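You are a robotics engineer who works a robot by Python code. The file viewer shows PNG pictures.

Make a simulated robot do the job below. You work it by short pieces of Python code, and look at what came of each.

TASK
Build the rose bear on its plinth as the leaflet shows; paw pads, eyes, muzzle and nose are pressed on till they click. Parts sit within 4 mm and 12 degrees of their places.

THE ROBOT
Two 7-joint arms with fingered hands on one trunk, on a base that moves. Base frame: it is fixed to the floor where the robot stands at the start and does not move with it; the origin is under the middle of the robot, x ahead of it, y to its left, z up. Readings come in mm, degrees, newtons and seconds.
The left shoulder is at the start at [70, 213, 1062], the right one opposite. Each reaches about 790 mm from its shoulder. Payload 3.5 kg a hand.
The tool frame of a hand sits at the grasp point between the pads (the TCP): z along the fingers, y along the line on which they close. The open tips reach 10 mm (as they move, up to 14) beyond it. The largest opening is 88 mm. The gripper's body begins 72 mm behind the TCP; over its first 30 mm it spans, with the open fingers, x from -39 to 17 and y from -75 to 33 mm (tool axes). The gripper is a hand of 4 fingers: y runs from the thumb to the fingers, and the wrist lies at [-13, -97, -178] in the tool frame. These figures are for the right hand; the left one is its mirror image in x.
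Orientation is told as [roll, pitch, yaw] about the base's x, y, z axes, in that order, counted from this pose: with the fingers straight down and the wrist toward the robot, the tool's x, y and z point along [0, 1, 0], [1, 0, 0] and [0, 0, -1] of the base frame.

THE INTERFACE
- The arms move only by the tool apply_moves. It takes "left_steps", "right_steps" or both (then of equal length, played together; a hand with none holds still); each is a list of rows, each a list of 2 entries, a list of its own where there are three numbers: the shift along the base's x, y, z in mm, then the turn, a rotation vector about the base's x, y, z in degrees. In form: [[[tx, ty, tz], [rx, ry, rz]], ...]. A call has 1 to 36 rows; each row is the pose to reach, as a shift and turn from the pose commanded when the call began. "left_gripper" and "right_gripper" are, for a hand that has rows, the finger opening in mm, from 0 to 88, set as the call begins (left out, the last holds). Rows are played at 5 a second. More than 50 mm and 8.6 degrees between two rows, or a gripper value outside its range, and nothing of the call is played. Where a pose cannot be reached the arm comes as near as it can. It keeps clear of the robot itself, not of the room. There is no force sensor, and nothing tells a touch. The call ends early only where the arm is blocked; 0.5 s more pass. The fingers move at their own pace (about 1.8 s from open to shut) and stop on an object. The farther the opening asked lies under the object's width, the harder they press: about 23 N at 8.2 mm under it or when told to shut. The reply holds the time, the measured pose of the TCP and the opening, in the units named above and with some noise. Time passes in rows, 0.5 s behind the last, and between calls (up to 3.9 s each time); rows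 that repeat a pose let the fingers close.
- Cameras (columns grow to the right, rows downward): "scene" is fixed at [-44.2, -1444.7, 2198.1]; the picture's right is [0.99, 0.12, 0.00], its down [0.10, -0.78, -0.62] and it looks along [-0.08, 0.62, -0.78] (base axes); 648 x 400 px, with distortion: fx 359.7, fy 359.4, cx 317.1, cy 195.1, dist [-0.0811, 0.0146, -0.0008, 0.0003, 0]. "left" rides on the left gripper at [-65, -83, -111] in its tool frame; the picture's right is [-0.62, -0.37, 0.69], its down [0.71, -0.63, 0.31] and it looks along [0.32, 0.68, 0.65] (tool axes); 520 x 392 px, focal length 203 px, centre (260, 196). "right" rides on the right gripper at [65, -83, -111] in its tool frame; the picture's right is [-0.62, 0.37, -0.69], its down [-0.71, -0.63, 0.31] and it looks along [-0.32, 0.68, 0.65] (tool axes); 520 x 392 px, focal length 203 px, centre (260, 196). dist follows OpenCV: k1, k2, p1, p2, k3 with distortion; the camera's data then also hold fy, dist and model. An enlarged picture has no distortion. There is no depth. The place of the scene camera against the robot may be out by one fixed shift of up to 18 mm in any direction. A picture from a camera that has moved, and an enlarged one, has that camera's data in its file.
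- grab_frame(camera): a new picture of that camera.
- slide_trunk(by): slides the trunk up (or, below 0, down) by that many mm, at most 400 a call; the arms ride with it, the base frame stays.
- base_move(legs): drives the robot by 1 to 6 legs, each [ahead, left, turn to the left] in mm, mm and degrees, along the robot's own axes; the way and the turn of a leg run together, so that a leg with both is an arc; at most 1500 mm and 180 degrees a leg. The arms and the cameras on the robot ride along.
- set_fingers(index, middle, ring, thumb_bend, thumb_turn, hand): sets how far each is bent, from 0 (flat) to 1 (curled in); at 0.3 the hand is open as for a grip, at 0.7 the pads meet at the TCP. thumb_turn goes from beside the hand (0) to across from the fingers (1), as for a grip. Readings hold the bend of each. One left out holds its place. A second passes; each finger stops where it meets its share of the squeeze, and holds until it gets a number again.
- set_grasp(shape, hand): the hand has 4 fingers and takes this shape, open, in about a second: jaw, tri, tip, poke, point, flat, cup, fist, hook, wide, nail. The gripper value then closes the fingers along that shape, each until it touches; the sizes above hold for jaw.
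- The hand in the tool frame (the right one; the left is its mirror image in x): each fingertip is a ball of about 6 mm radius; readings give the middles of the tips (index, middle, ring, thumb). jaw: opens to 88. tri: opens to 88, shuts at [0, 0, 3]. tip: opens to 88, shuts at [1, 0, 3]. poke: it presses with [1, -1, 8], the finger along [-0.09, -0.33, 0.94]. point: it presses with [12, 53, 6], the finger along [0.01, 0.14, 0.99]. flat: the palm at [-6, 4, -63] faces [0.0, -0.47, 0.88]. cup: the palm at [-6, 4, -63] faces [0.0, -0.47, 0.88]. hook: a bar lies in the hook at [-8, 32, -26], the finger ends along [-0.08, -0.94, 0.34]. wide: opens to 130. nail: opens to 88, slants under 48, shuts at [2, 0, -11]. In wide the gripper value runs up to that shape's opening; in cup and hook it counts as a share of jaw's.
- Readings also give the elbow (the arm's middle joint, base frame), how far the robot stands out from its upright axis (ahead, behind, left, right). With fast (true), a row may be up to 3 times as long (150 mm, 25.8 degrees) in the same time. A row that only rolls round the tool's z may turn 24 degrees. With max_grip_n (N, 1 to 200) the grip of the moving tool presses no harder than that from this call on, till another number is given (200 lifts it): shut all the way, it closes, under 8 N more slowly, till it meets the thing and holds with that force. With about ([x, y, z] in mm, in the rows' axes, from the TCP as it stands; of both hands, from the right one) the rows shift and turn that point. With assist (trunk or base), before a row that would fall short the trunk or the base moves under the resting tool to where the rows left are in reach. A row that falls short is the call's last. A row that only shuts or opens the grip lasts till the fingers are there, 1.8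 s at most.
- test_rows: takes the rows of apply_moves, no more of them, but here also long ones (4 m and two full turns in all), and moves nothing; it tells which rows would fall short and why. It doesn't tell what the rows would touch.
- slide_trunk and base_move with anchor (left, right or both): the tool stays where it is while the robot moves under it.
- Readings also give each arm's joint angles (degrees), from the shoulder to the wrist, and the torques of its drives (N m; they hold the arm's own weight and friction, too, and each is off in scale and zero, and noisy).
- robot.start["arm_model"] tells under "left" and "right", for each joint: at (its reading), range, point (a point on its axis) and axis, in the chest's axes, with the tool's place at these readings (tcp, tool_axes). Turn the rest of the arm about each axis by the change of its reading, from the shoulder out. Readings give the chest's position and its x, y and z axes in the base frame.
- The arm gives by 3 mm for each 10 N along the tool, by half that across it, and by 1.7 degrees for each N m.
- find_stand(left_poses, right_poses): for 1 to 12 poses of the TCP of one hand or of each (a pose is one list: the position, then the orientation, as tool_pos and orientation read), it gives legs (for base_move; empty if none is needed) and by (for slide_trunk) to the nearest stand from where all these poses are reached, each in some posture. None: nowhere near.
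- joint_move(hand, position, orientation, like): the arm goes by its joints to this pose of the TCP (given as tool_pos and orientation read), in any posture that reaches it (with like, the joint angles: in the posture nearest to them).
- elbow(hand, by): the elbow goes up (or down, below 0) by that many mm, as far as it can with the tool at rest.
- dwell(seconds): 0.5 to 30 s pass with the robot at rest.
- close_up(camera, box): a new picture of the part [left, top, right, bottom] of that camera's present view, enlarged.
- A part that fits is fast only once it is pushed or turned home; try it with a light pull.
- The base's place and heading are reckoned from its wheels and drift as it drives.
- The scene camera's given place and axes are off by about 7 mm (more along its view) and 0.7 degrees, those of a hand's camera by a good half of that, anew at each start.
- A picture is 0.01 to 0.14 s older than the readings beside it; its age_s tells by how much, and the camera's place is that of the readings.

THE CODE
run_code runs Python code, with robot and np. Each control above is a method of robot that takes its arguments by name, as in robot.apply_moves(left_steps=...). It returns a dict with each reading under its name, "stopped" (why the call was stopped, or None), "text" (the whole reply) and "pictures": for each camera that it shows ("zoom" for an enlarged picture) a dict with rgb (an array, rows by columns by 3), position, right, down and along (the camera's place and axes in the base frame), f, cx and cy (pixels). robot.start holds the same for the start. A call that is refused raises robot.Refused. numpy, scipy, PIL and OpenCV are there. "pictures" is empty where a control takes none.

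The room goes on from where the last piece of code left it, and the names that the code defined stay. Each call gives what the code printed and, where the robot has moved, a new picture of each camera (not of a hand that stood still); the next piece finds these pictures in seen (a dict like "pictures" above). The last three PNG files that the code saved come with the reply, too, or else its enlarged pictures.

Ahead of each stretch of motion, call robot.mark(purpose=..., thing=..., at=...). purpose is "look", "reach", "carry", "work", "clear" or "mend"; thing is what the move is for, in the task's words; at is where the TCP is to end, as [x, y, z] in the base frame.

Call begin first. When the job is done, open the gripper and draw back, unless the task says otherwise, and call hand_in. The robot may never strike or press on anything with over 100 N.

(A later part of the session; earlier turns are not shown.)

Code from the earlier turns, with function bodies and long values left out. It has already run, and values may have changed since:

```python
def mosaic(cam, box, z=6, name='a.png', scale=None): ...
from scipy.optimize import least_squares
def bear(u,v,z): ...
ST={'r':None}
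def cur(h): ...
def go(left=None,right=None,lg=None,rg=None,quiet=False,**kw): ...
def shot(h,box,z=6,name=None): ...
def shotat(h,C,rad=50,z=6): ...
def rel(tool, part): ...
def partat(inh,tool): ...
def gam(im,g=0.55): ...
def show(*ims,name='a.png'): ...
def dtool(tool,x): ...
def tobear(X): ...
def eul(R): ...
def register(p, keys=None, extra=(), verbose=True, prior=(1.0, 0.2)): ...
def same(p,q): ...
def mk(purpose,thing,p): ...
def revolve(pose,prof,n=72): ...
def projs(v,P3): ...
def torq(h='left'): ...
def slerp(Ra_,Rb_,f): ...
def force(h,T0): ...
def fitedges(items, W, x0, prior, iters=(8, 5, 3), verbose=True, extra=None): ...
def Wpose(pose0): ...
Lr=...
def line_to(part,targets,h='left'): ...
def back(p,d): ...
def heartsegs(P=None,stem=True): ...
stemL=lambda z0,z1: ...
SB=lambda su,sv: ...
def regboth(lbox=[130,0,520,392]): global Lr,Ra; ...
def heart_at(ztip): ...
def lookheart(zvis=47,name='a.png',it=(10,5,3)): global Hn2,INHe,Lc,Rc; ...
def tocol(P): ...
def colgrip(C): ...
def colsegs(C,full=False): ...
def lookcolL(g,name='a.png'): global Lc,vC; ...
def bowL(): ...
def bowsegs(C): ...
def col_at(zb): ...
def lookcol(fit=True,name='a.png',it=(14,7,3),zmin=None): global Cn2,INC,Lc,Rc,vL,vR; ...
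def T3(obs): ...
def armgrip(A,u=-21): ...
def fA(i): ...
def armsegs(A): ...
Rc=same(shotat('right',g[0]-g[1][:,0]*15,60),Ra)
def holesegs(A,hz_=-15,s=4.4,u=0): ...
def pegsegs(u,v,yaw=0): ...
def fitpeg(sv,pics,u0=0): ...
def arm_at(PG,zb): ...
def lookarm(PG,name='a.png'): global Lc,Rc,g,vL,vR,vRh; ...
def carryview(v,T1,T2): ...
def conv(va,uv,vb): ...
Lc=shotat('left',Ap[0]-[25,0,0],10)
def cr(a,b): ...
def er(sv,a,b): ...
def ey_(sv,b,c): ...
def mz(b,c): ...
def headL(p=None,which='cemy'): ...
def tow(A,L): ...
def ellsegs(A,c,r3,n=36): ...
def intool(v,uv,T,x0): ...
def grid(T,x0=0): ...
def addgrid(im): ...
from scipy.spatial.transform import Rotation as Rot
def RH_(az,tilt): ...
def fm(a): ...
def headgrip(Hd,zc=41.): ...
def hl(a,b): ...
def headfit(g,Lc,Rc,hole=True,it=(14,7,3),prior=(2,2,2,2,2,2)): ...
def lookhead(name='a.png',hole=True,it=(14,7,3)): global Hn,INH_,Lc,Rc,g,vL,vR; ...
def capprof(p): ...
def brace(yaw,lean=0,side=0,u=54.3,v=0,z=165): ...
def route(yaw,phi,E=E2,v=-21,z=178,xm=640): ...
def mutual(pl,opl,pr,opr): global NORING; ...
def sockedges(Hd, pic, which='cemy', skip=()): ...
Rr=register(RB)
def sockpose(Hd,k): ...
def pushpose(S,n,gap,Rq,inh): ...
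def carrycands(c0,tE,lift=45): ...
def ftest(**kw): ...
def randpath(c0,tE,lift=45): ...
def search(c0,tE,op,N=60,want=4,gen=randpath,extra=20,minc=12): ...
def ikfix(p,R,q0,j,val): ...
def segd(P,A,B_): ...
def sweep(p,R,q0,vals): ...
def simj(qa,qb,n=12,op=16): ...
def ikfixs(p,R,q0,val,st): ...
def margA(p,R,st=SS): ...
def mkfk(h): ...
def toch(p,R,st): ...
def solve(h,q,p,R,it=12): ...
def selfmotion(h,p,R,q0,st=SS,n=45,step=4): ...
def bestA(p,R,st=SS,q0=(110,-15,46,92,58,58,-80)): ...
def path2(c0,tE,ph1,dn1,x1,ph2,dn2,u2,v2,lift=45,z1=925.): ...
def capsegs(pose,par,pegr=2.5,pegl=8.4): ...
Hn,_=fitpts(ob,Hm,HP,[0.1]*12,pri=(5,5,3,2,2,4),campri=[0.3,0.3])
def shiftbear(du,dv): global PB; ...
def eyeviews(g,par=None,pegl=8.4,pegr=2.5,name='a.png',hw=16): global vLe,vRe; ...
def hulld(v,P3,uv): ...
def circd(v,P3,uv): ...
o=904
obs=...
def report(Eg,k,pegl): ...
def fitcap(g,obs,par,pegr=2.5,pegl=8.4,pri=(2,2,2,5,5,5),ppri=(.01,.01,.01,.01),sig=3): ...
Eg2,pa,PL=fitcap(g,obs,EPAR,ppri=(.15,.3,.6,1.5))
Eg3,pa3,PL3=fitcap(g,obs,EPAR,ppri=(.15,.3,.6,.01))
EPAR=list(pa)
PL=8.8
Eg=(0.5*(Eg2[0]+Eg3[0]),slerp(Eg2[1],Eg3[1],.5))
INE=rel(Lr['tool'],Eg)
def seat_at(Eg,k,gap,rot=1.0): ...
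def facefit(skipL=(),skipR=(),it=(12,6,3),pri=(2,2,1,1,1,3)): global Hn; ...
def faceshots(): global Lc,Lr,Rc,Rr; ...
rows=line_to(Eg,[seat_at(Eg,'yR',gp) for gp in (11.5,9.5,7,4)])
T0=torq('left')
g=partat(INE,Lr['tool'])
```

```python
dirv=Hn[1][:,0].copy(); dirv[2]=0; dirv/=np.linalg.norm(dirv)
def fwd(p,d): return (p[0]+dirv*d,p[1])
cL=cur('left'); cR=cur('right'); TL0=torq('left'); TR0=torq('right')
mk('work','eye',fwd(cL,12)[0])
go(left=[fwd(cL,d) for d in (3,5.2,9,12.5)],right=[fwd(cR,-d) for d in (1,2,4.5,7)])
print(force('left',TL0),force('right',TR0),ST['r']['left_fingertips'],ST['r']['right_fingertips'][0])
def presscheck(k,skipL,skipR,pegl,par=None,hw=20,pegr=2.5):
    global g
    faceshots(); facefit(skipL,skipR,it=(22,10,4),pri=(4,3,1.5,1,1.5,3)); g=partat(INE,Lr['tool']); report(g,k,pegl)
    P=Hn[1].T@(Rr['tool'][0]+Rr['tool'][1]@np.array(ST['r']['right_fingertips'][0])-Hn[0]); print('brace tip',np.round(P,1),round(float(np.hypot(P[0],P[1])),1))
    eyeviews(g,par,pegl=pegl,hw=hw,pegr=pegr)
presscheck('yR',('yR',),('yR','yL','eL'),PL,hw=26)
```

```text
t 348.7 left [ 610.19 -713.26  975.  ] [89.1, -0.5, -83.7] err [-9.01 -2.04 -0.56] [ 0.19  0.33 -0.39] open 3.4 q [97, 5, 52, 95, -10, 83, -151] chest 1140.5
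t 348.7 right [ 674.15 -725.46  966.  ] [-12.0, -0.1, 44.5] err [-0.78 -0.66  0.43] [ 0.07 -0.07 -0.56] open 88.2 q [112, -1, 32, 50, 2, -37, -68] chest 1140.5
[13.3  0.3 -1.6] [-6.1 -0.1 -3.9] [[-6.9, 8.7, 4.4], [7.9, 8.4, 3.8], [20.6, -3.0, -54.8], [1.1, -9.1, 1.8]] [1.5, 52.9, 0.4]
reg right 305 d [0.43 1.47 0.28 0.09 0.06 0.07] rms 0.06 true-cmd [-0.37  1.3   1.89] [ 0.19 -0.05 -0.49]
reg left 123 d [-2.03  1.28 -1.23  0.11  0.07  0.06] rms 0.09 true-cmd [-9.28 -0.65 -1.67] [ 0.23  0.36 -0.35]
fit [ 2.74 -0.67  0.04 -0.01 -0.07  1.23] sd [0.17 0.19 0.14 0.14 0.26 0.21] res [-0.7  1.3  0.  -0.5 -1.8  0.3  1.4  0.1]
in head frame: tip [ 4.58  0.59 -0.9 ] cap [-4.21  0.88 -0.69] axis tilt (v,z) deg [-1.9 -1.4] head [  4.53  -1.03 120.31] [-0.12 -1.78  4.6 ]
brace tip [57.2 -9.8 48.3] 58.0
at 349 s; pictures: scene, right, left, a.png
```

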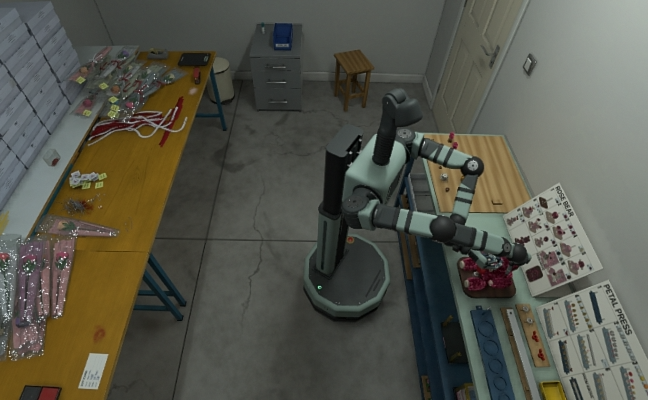

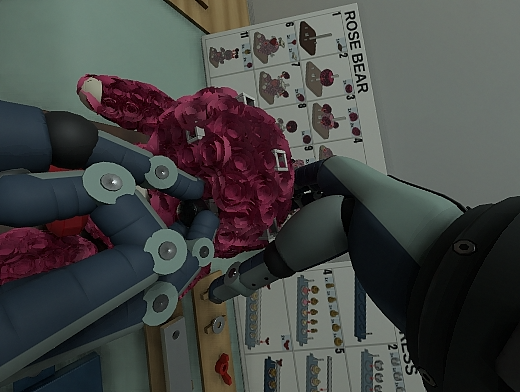

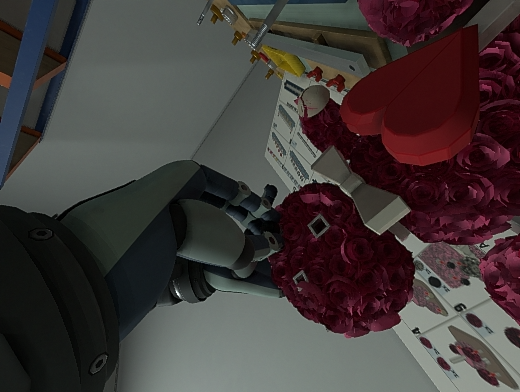

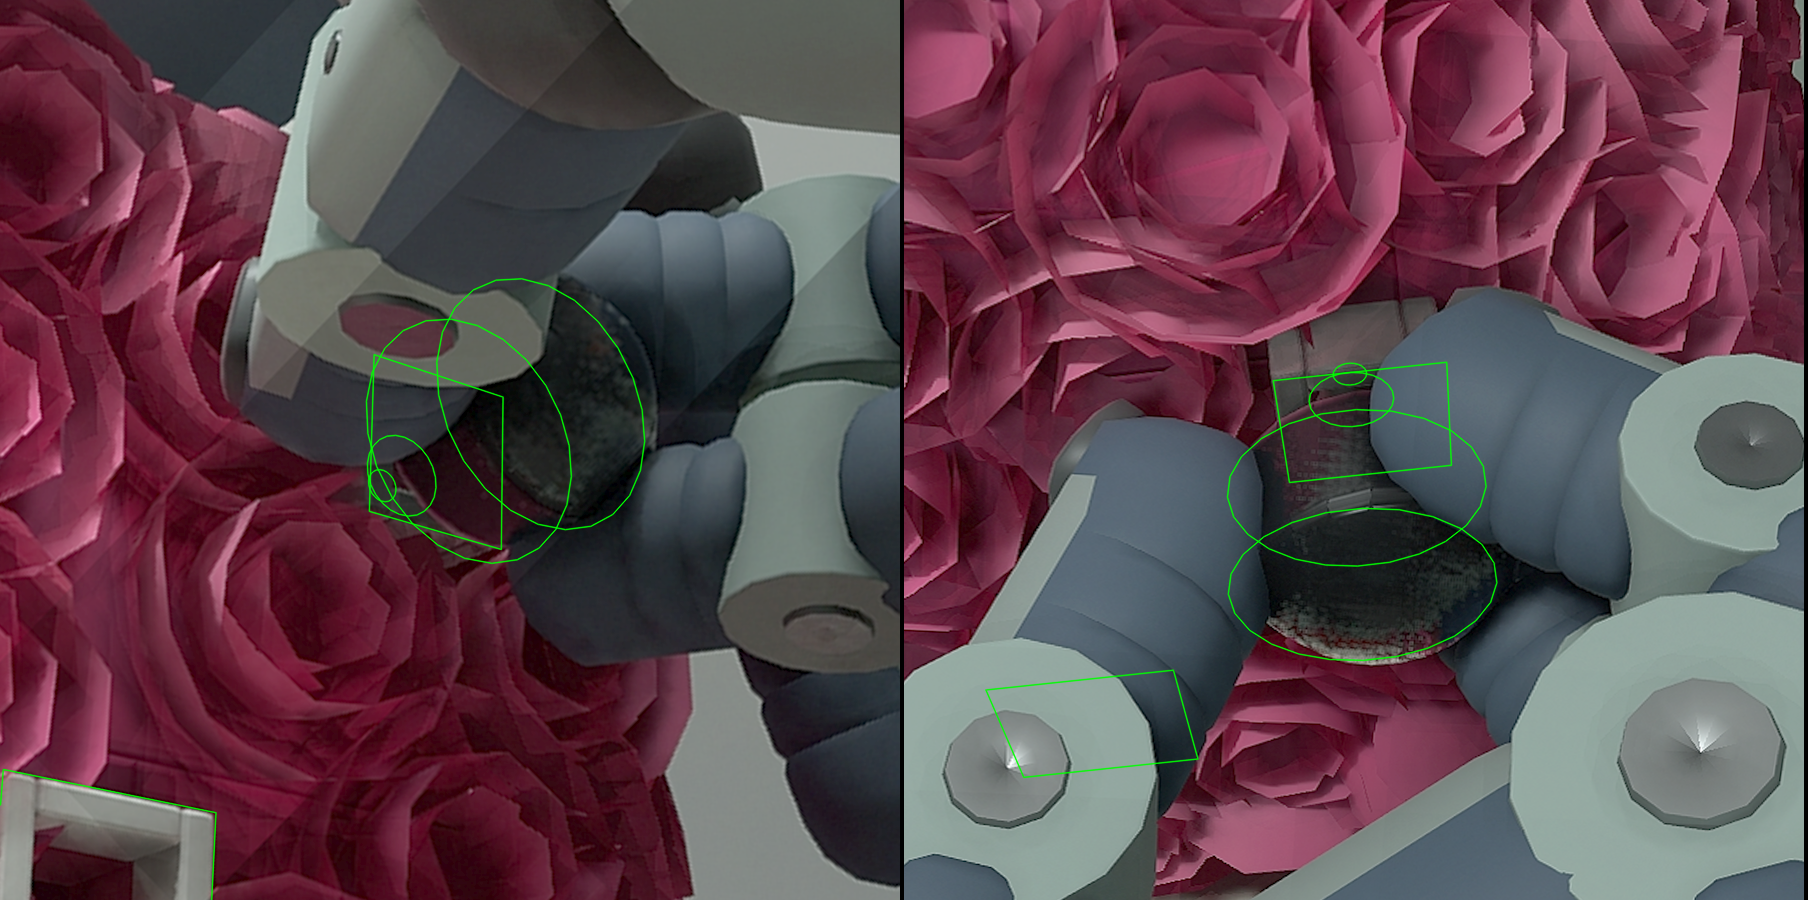

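```python
cL=cur('left'); cR=cur('right')
mk('work','eye',fwd(cL,-8.5)[0])
go(left=[fwd(cL,-4.5),fwd(cL,-8.3)],right=[fwd(cR,4),fwd(cR,7)])
cL=cur('left'); go(left=[cL,fwd(cL,-5),fwd(cL,-12)],lg=16); print(ST['r']['left_fingertips'],ST['r']['right_fingertips'][0])
faceshots(); facefit(('yR',),('yR','yL','eL'),it=(22,10,4),pri=(4,3,1.5,1,1.5,3)); print(tobear(Hn[0]),eul(Hn[1]))
S_,n_=sockpose(Hn,'yR'); print('tcp rel socket',np.round(Hn[1].T@(Lr['tool'][0]-S_),1))
gq=(S_+n_*4,Rot.from_rotvec(np.cross([0,0,1.],n_)*np.pi/2).as_matrix()); eyeviews(gq,pegl=PL,hw=24)
```

```text
t 349.8 left [ 608.39 -713.07  975.4 ] [89.3, -0.6, -83.5] err [-2.61 -0.59 -0.16] [ 0.11  0.12 -0.19] open 2.9 q [96, 4, 52, 96, -10, 83, -151] chest 1140.1
t 349.8 right [ 682.54 -723.92  968.5 ] [-12.0, -0.5, 44.6] err [ 0.69 -0.18  2.93] [ 0.35 -0.35 -0.46] open 87.1 q [111, -2, 32, 46, 2, -38, -68] chest 1140.1
t 351.7 left [ 598.6  -715.51  975.6 ] [89.5, -0.6, -83.4] err [-0.54 -1.22  0.04] [ 0.14 -0.08 -0.09] open 15.8 q [96, 4, 53, 97, -9, 85, -152] chest 1140.7
[[-7.9, 13.3, 4.2], [6.7, 14.8, 4.3], [20.6, -6.2, -47.0], [-0.4, -14.8, 2.5]] [5.6, 50.4, 1.8]
reg right 303 d [-0.22  1.8  -0.03 -0.02  0.04  0.1 ] rms 0.06 true-cmd [-1.87  0.27  1.06] [ 0.31  0.11 -0.04]
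reg left 140 d [-0.08  1.99 -0.79  0.08  0.12  0.07] rms 0.09 true-cmd [-0.83  1.25 -0.77] [ 0.22  0.11 -0.04]
fit [ 0.78 -0.63  1.05  0.07 -1.32 -3.35] sd [0.22 0.23 0.19 0.15 0.31 0.25] res [-0.7  1.4  0.1 -0.7 -2.2  0.2  0.6  1. ]
[  5.25  -1.73 121.36] [-0.24 -3.1   1.26]
tcp rel socket [-20.7   0.3   1.4]
at 352 s; pictures: scene, right, left, a.png
```

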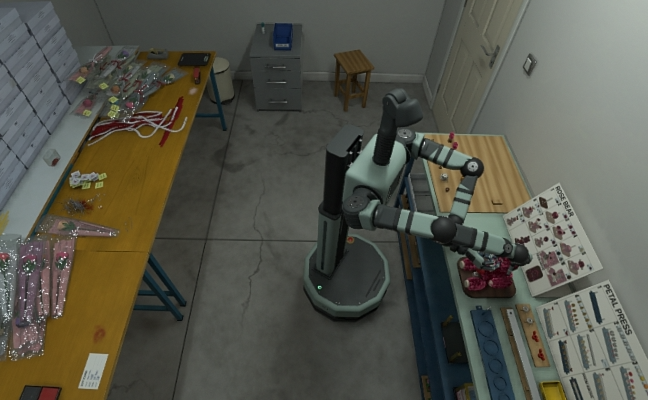

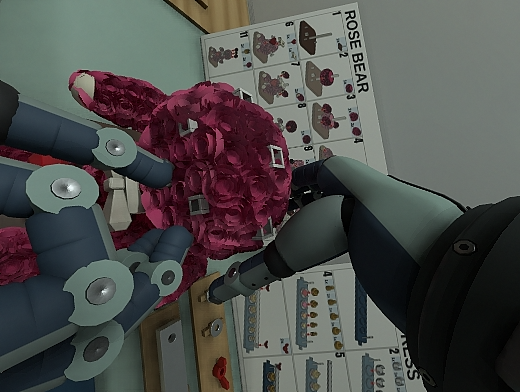

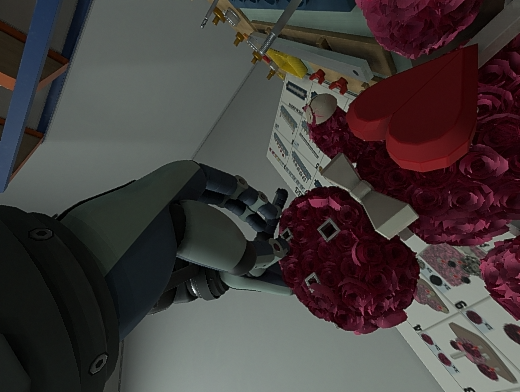

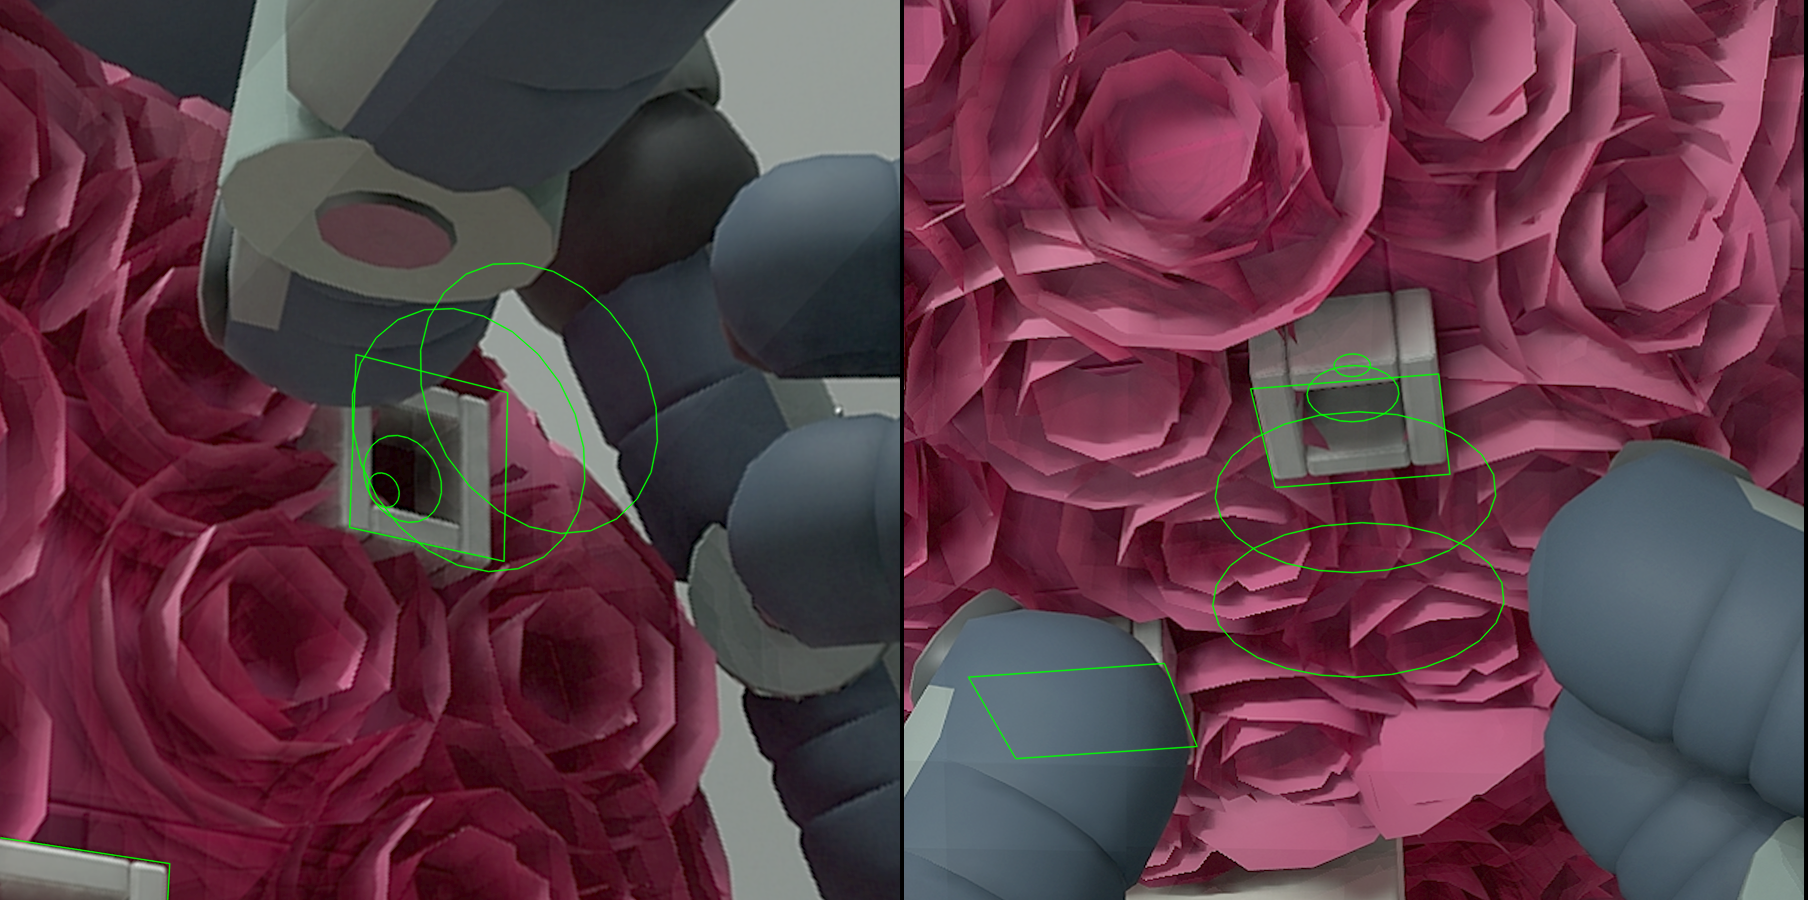

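```python
from PIL import Image
ims=[]
for cam in ['left','right','scene']:
    r=robot.grab_frame(camera=cam)
    p=r['pictures'][cam]
    globals()['F_'+cam]=p
    im=Image.fromarray(p['rgb']); im=im.resize((im.width*2,im.height*2),Image.LANCZOS); im.save(f'f_{cam}.png')
print(r['text'][:1500])
```

```text
taken
at 352 s; pictures: f_left.png, f_right.png, f_scene.png
```

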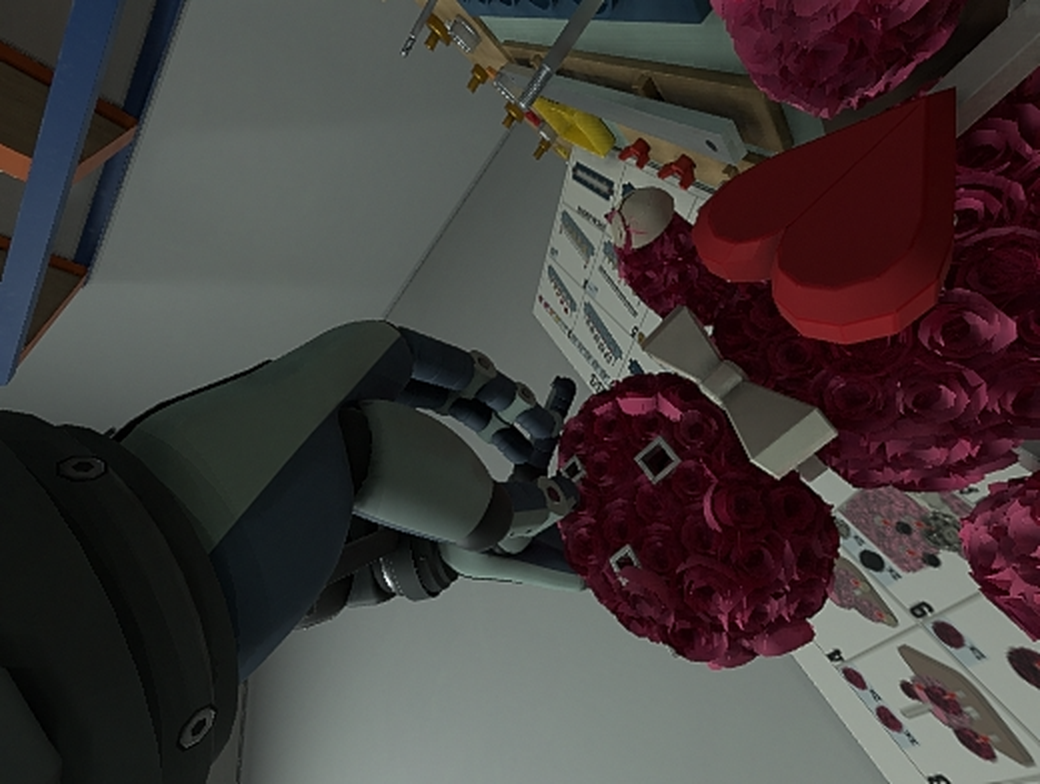

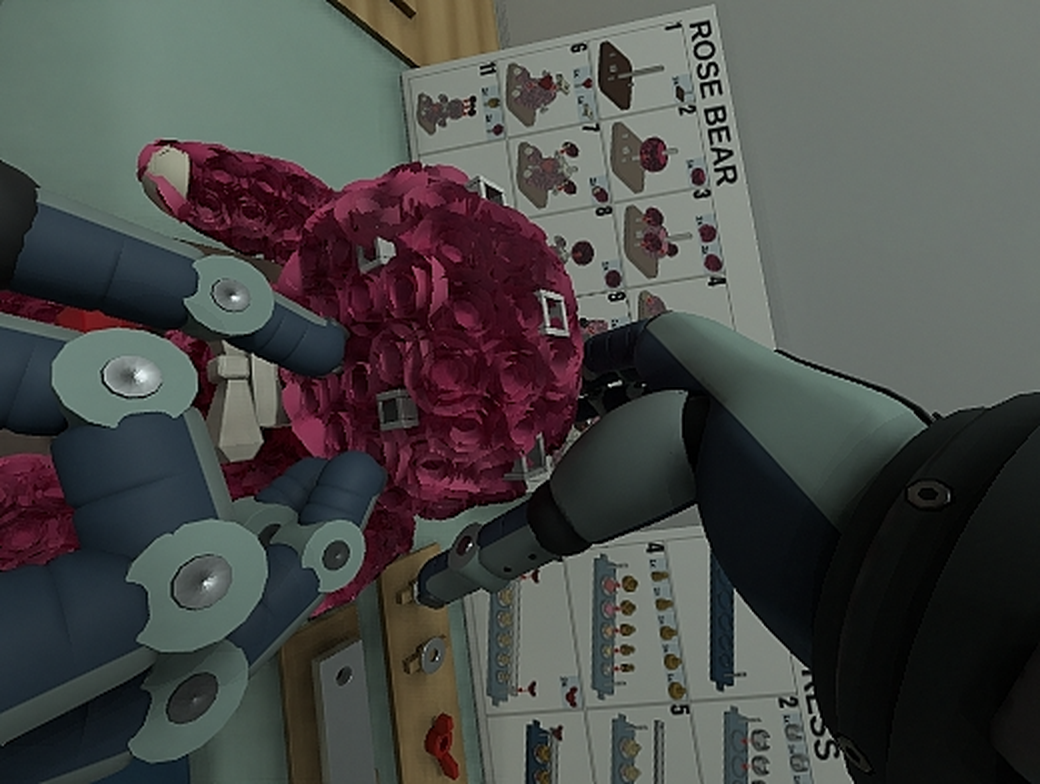

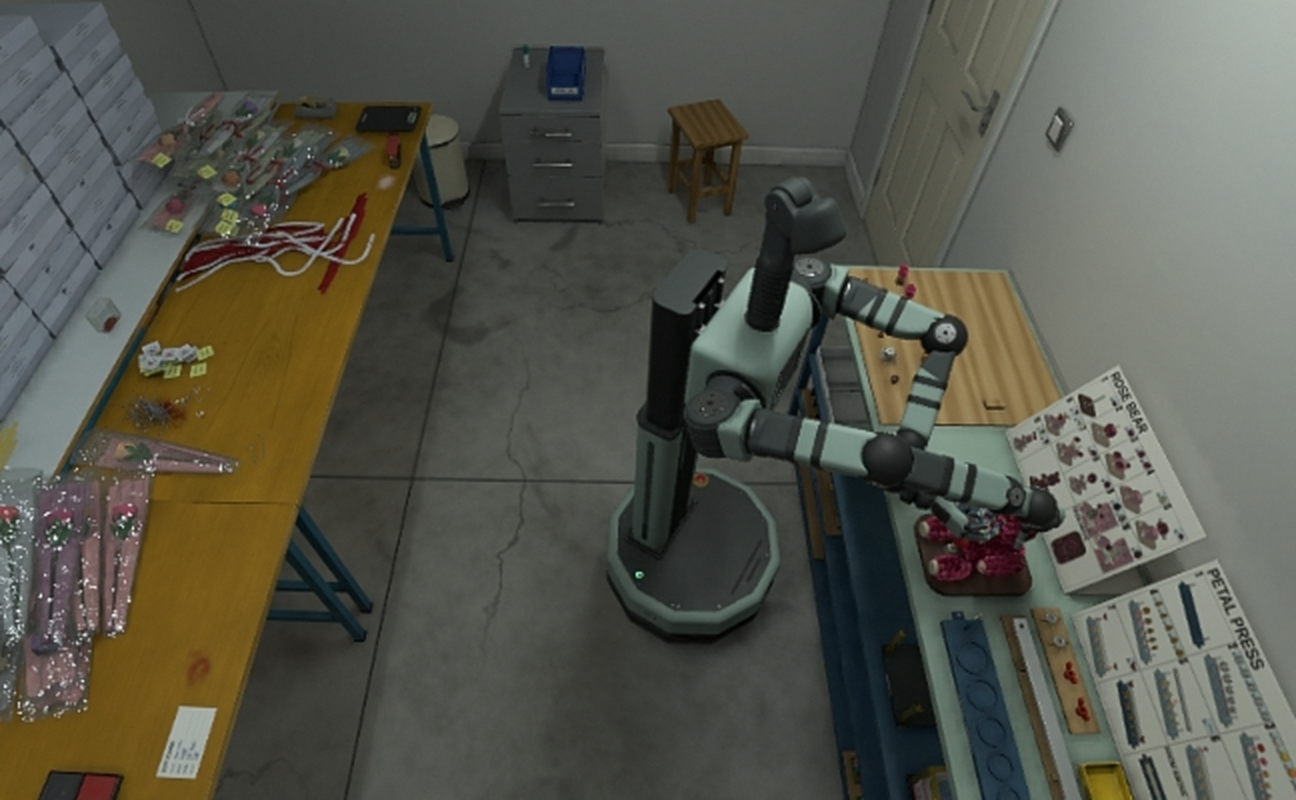

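```python
import inspect
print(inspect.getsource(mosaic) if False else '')
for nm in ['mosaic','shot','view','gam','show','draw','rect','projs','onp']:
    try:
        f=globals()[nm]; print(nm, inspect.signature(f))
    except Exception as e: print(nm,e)
def cu(cam,box,name,g=0.7):
    r=robot.close_up(camera=cam,box=box)
    p=r['pictures']['zoom']
    a=(255*(p['rgb']/255.)**g).astype(np.uint8)
    im=Image.fromarray(a); s=1100/im.width; im=im.resize((int(im.width*s),int(im.height*s)),Image.LANCZOS); im.save(name)
    return p
z1=cu('scene',[435,240,543,307],'z1.png')
z2=cu('scene',[390,280,520,360],'z2.png')
z3=cu('scene',[330,200,470,330],'z3.png')
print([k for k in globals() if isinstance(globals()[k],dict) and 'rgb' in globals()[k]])
```

```text
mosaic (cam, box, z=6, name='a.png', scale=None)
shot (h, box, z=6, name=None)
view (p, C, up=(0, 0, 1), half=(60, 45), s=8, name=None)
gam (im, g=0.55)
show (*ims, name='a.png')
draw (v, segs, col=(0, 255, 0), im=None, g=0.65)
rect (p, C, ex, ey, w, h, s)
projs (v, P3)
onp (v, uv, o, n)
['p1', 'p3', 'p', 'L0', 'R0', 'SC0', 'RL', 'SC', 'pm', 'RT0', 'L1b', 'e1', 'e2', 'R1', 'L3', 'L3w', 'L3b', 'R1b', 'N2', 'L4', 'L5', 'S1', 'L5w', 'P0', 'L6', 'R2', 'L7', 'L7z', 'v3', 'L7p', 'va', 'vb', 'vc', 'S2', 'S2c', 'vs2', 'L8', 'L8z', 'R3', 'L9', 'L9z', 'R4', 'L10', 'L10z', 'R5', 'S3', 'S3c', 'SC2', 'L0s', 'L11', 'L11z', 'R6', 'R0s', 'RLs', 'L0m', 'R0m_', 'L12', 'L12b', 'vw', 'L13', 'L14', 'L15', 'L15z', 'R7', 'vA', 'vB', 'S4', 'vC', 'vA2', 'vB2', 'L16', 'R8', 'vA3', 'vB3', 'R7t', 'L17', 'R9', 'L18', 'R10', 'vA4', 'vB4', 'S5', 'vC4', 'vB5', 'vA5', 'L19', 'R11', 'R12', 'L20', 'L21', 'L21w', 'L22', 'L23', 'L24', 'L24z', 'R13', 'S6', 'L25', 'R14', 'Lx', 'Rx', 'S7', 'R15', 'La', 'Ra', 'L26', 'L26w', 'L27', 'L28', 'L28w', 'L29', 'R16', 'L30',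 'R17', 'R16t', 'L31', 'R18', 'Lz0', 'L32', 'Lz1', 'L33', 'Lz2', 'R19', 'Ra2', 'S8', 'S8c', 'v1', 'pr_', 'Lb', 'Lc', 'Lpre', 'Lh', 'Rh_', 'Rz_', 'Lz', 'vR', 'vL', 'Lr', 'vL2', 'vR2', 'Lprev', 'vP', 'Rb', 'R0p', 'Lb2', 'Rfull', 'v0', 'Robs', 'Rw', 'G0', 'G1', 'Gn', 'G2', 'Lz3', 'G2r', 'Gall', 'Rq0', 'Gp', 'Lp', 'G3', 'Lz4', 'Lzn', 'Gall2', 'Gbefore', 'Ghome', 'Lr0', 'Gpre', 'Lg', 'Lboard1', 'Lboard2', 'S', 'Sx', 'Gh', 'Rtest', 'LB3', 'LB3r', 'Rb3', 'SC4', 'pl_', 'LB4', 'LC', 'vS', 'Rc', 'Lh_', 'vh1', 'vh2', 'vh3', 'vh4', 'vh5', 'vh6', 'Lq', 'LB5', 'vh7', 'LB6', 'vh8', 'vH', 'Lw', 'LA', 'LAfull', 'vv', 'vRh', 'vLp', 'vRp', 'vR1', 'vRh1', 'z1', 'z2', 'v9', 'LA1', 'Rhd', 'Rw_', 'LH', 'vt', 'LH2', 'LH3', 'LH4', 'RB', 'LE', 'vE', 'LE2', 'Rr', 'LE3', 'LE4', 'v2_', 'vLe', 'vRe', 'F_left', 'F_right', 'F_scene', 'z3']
at 352 s; pictures: z1.png, z2.png, z3.png
```

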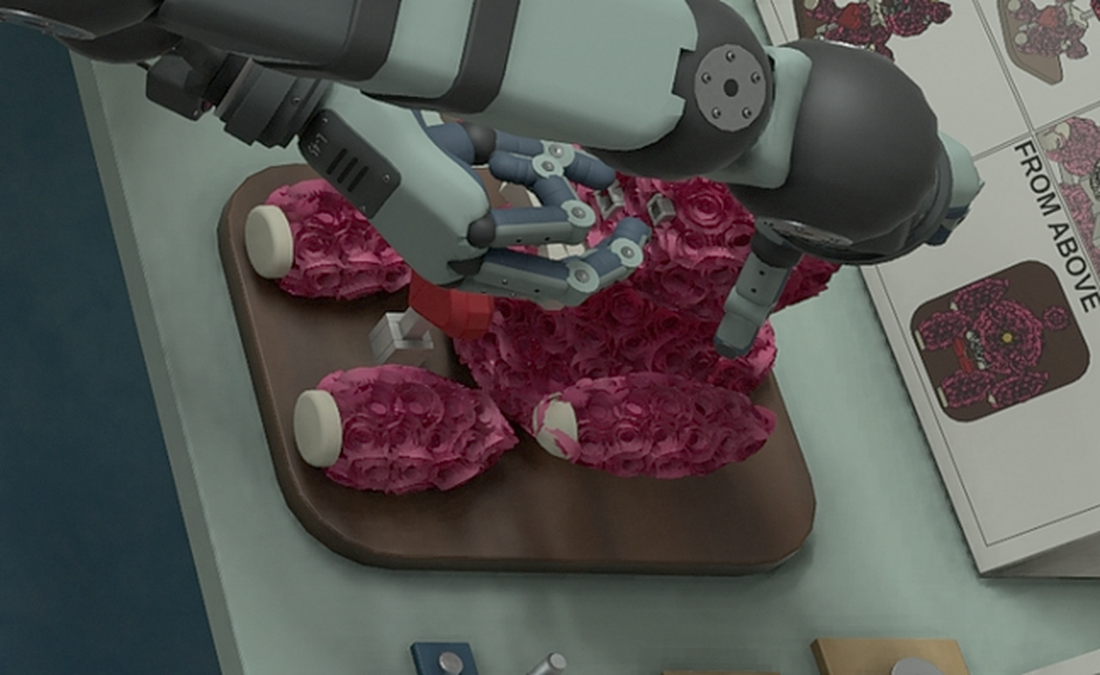

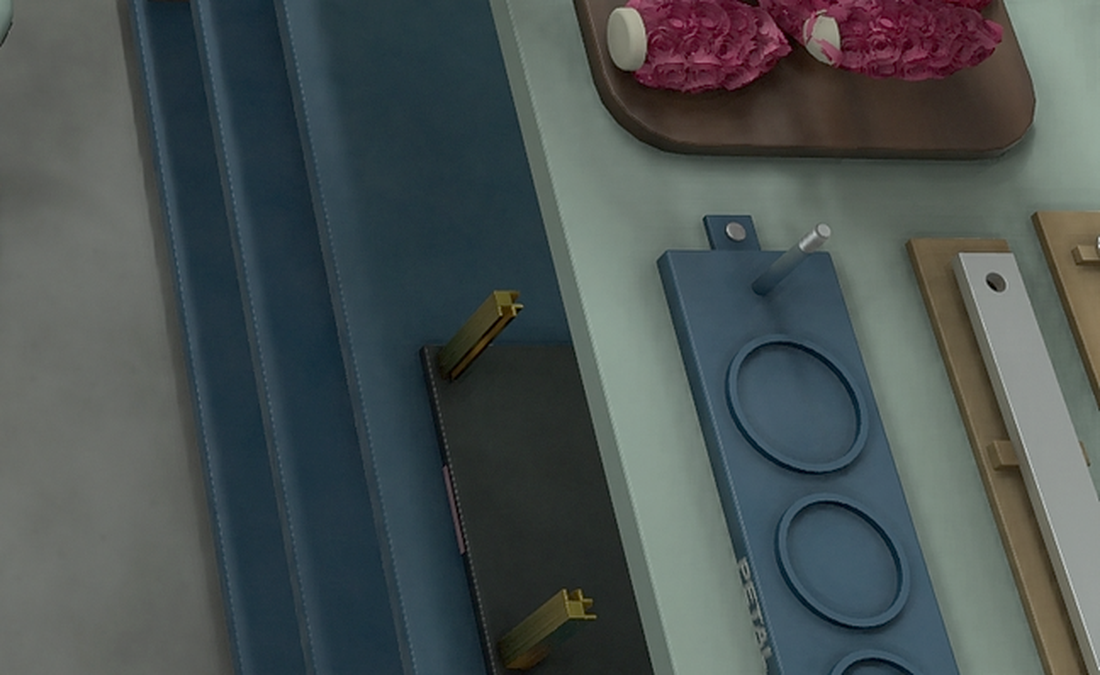

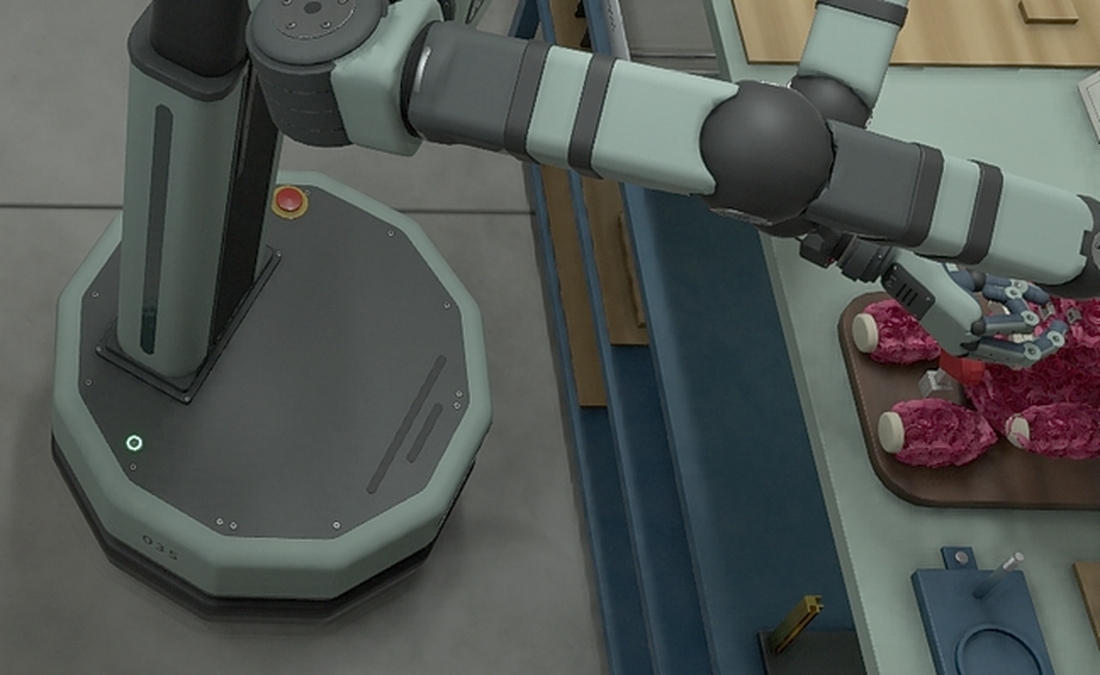

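```python
zl=cu('left',[260,100,520,330],'z1.png',0.55)
zl2=cu('left',[200,150,340,300],'z2.png',0.5)
zr=cu('right',[0,110,220,330],'z3.png',0.55)
```

```text
at 352 s; pictures: z1.png, z2.png, z3.png
```

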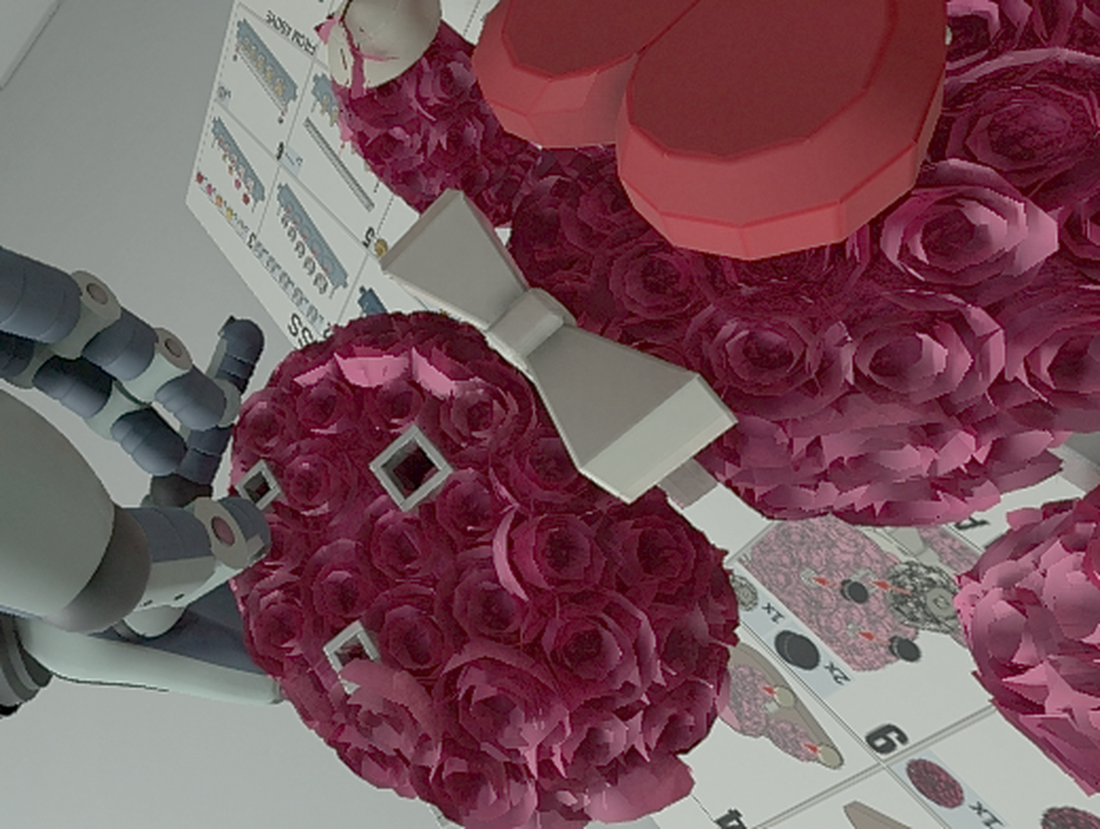

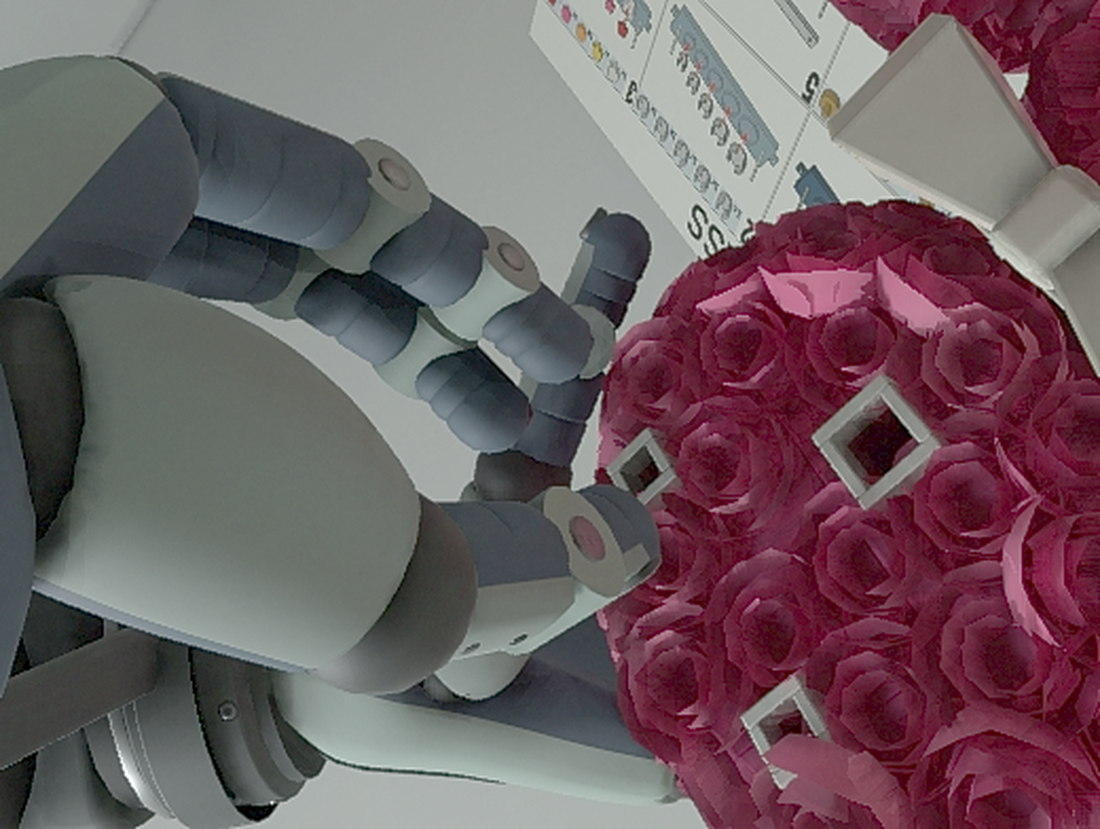

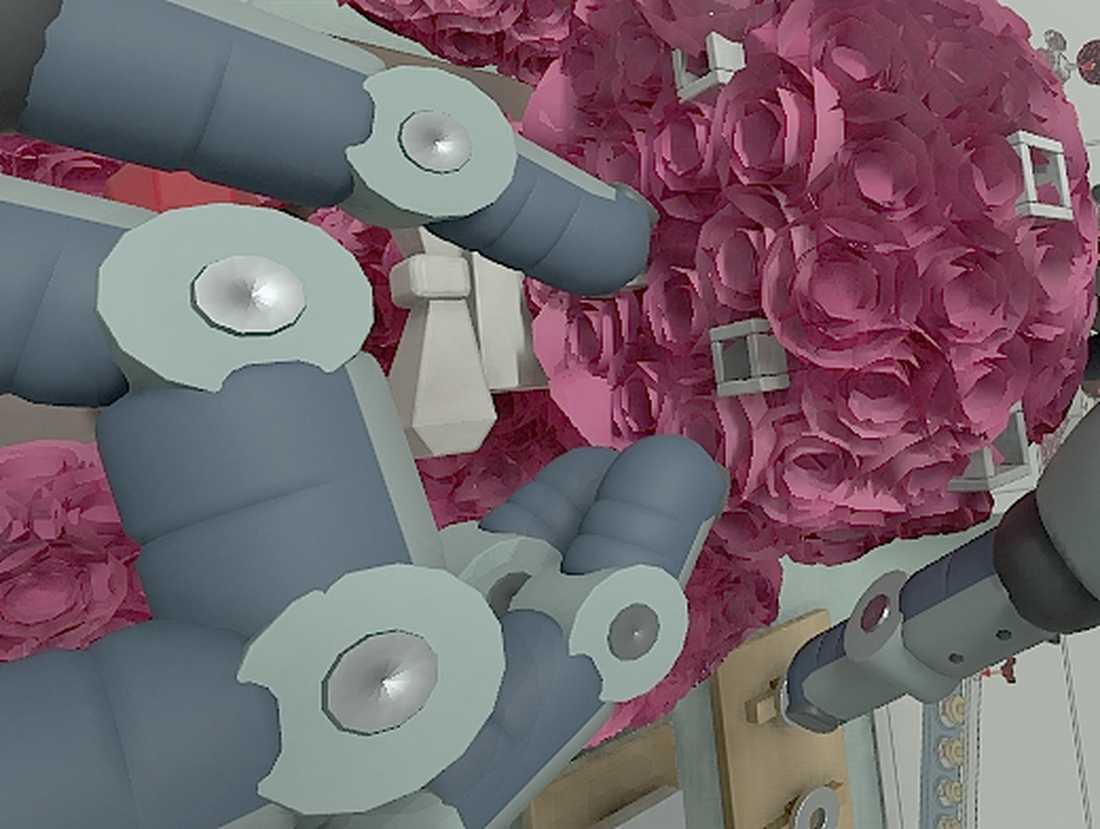

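```python
zl=cu('left',[434,50,520,130],'z1.png',0.5)
zs=cu('scene',[462,258,502,288],'z2.png',0.5)
zl3=cu('left',[350,0,520,140],'z3.png',0.5)
print(tobear(zl['position']), tobear(F_right['position']))
```

```text
[-169.11   54.92  114.52] [-94.72 -30.55 266.72]
at 352 s; pictures: z1.png, z2.png, z3.png
```

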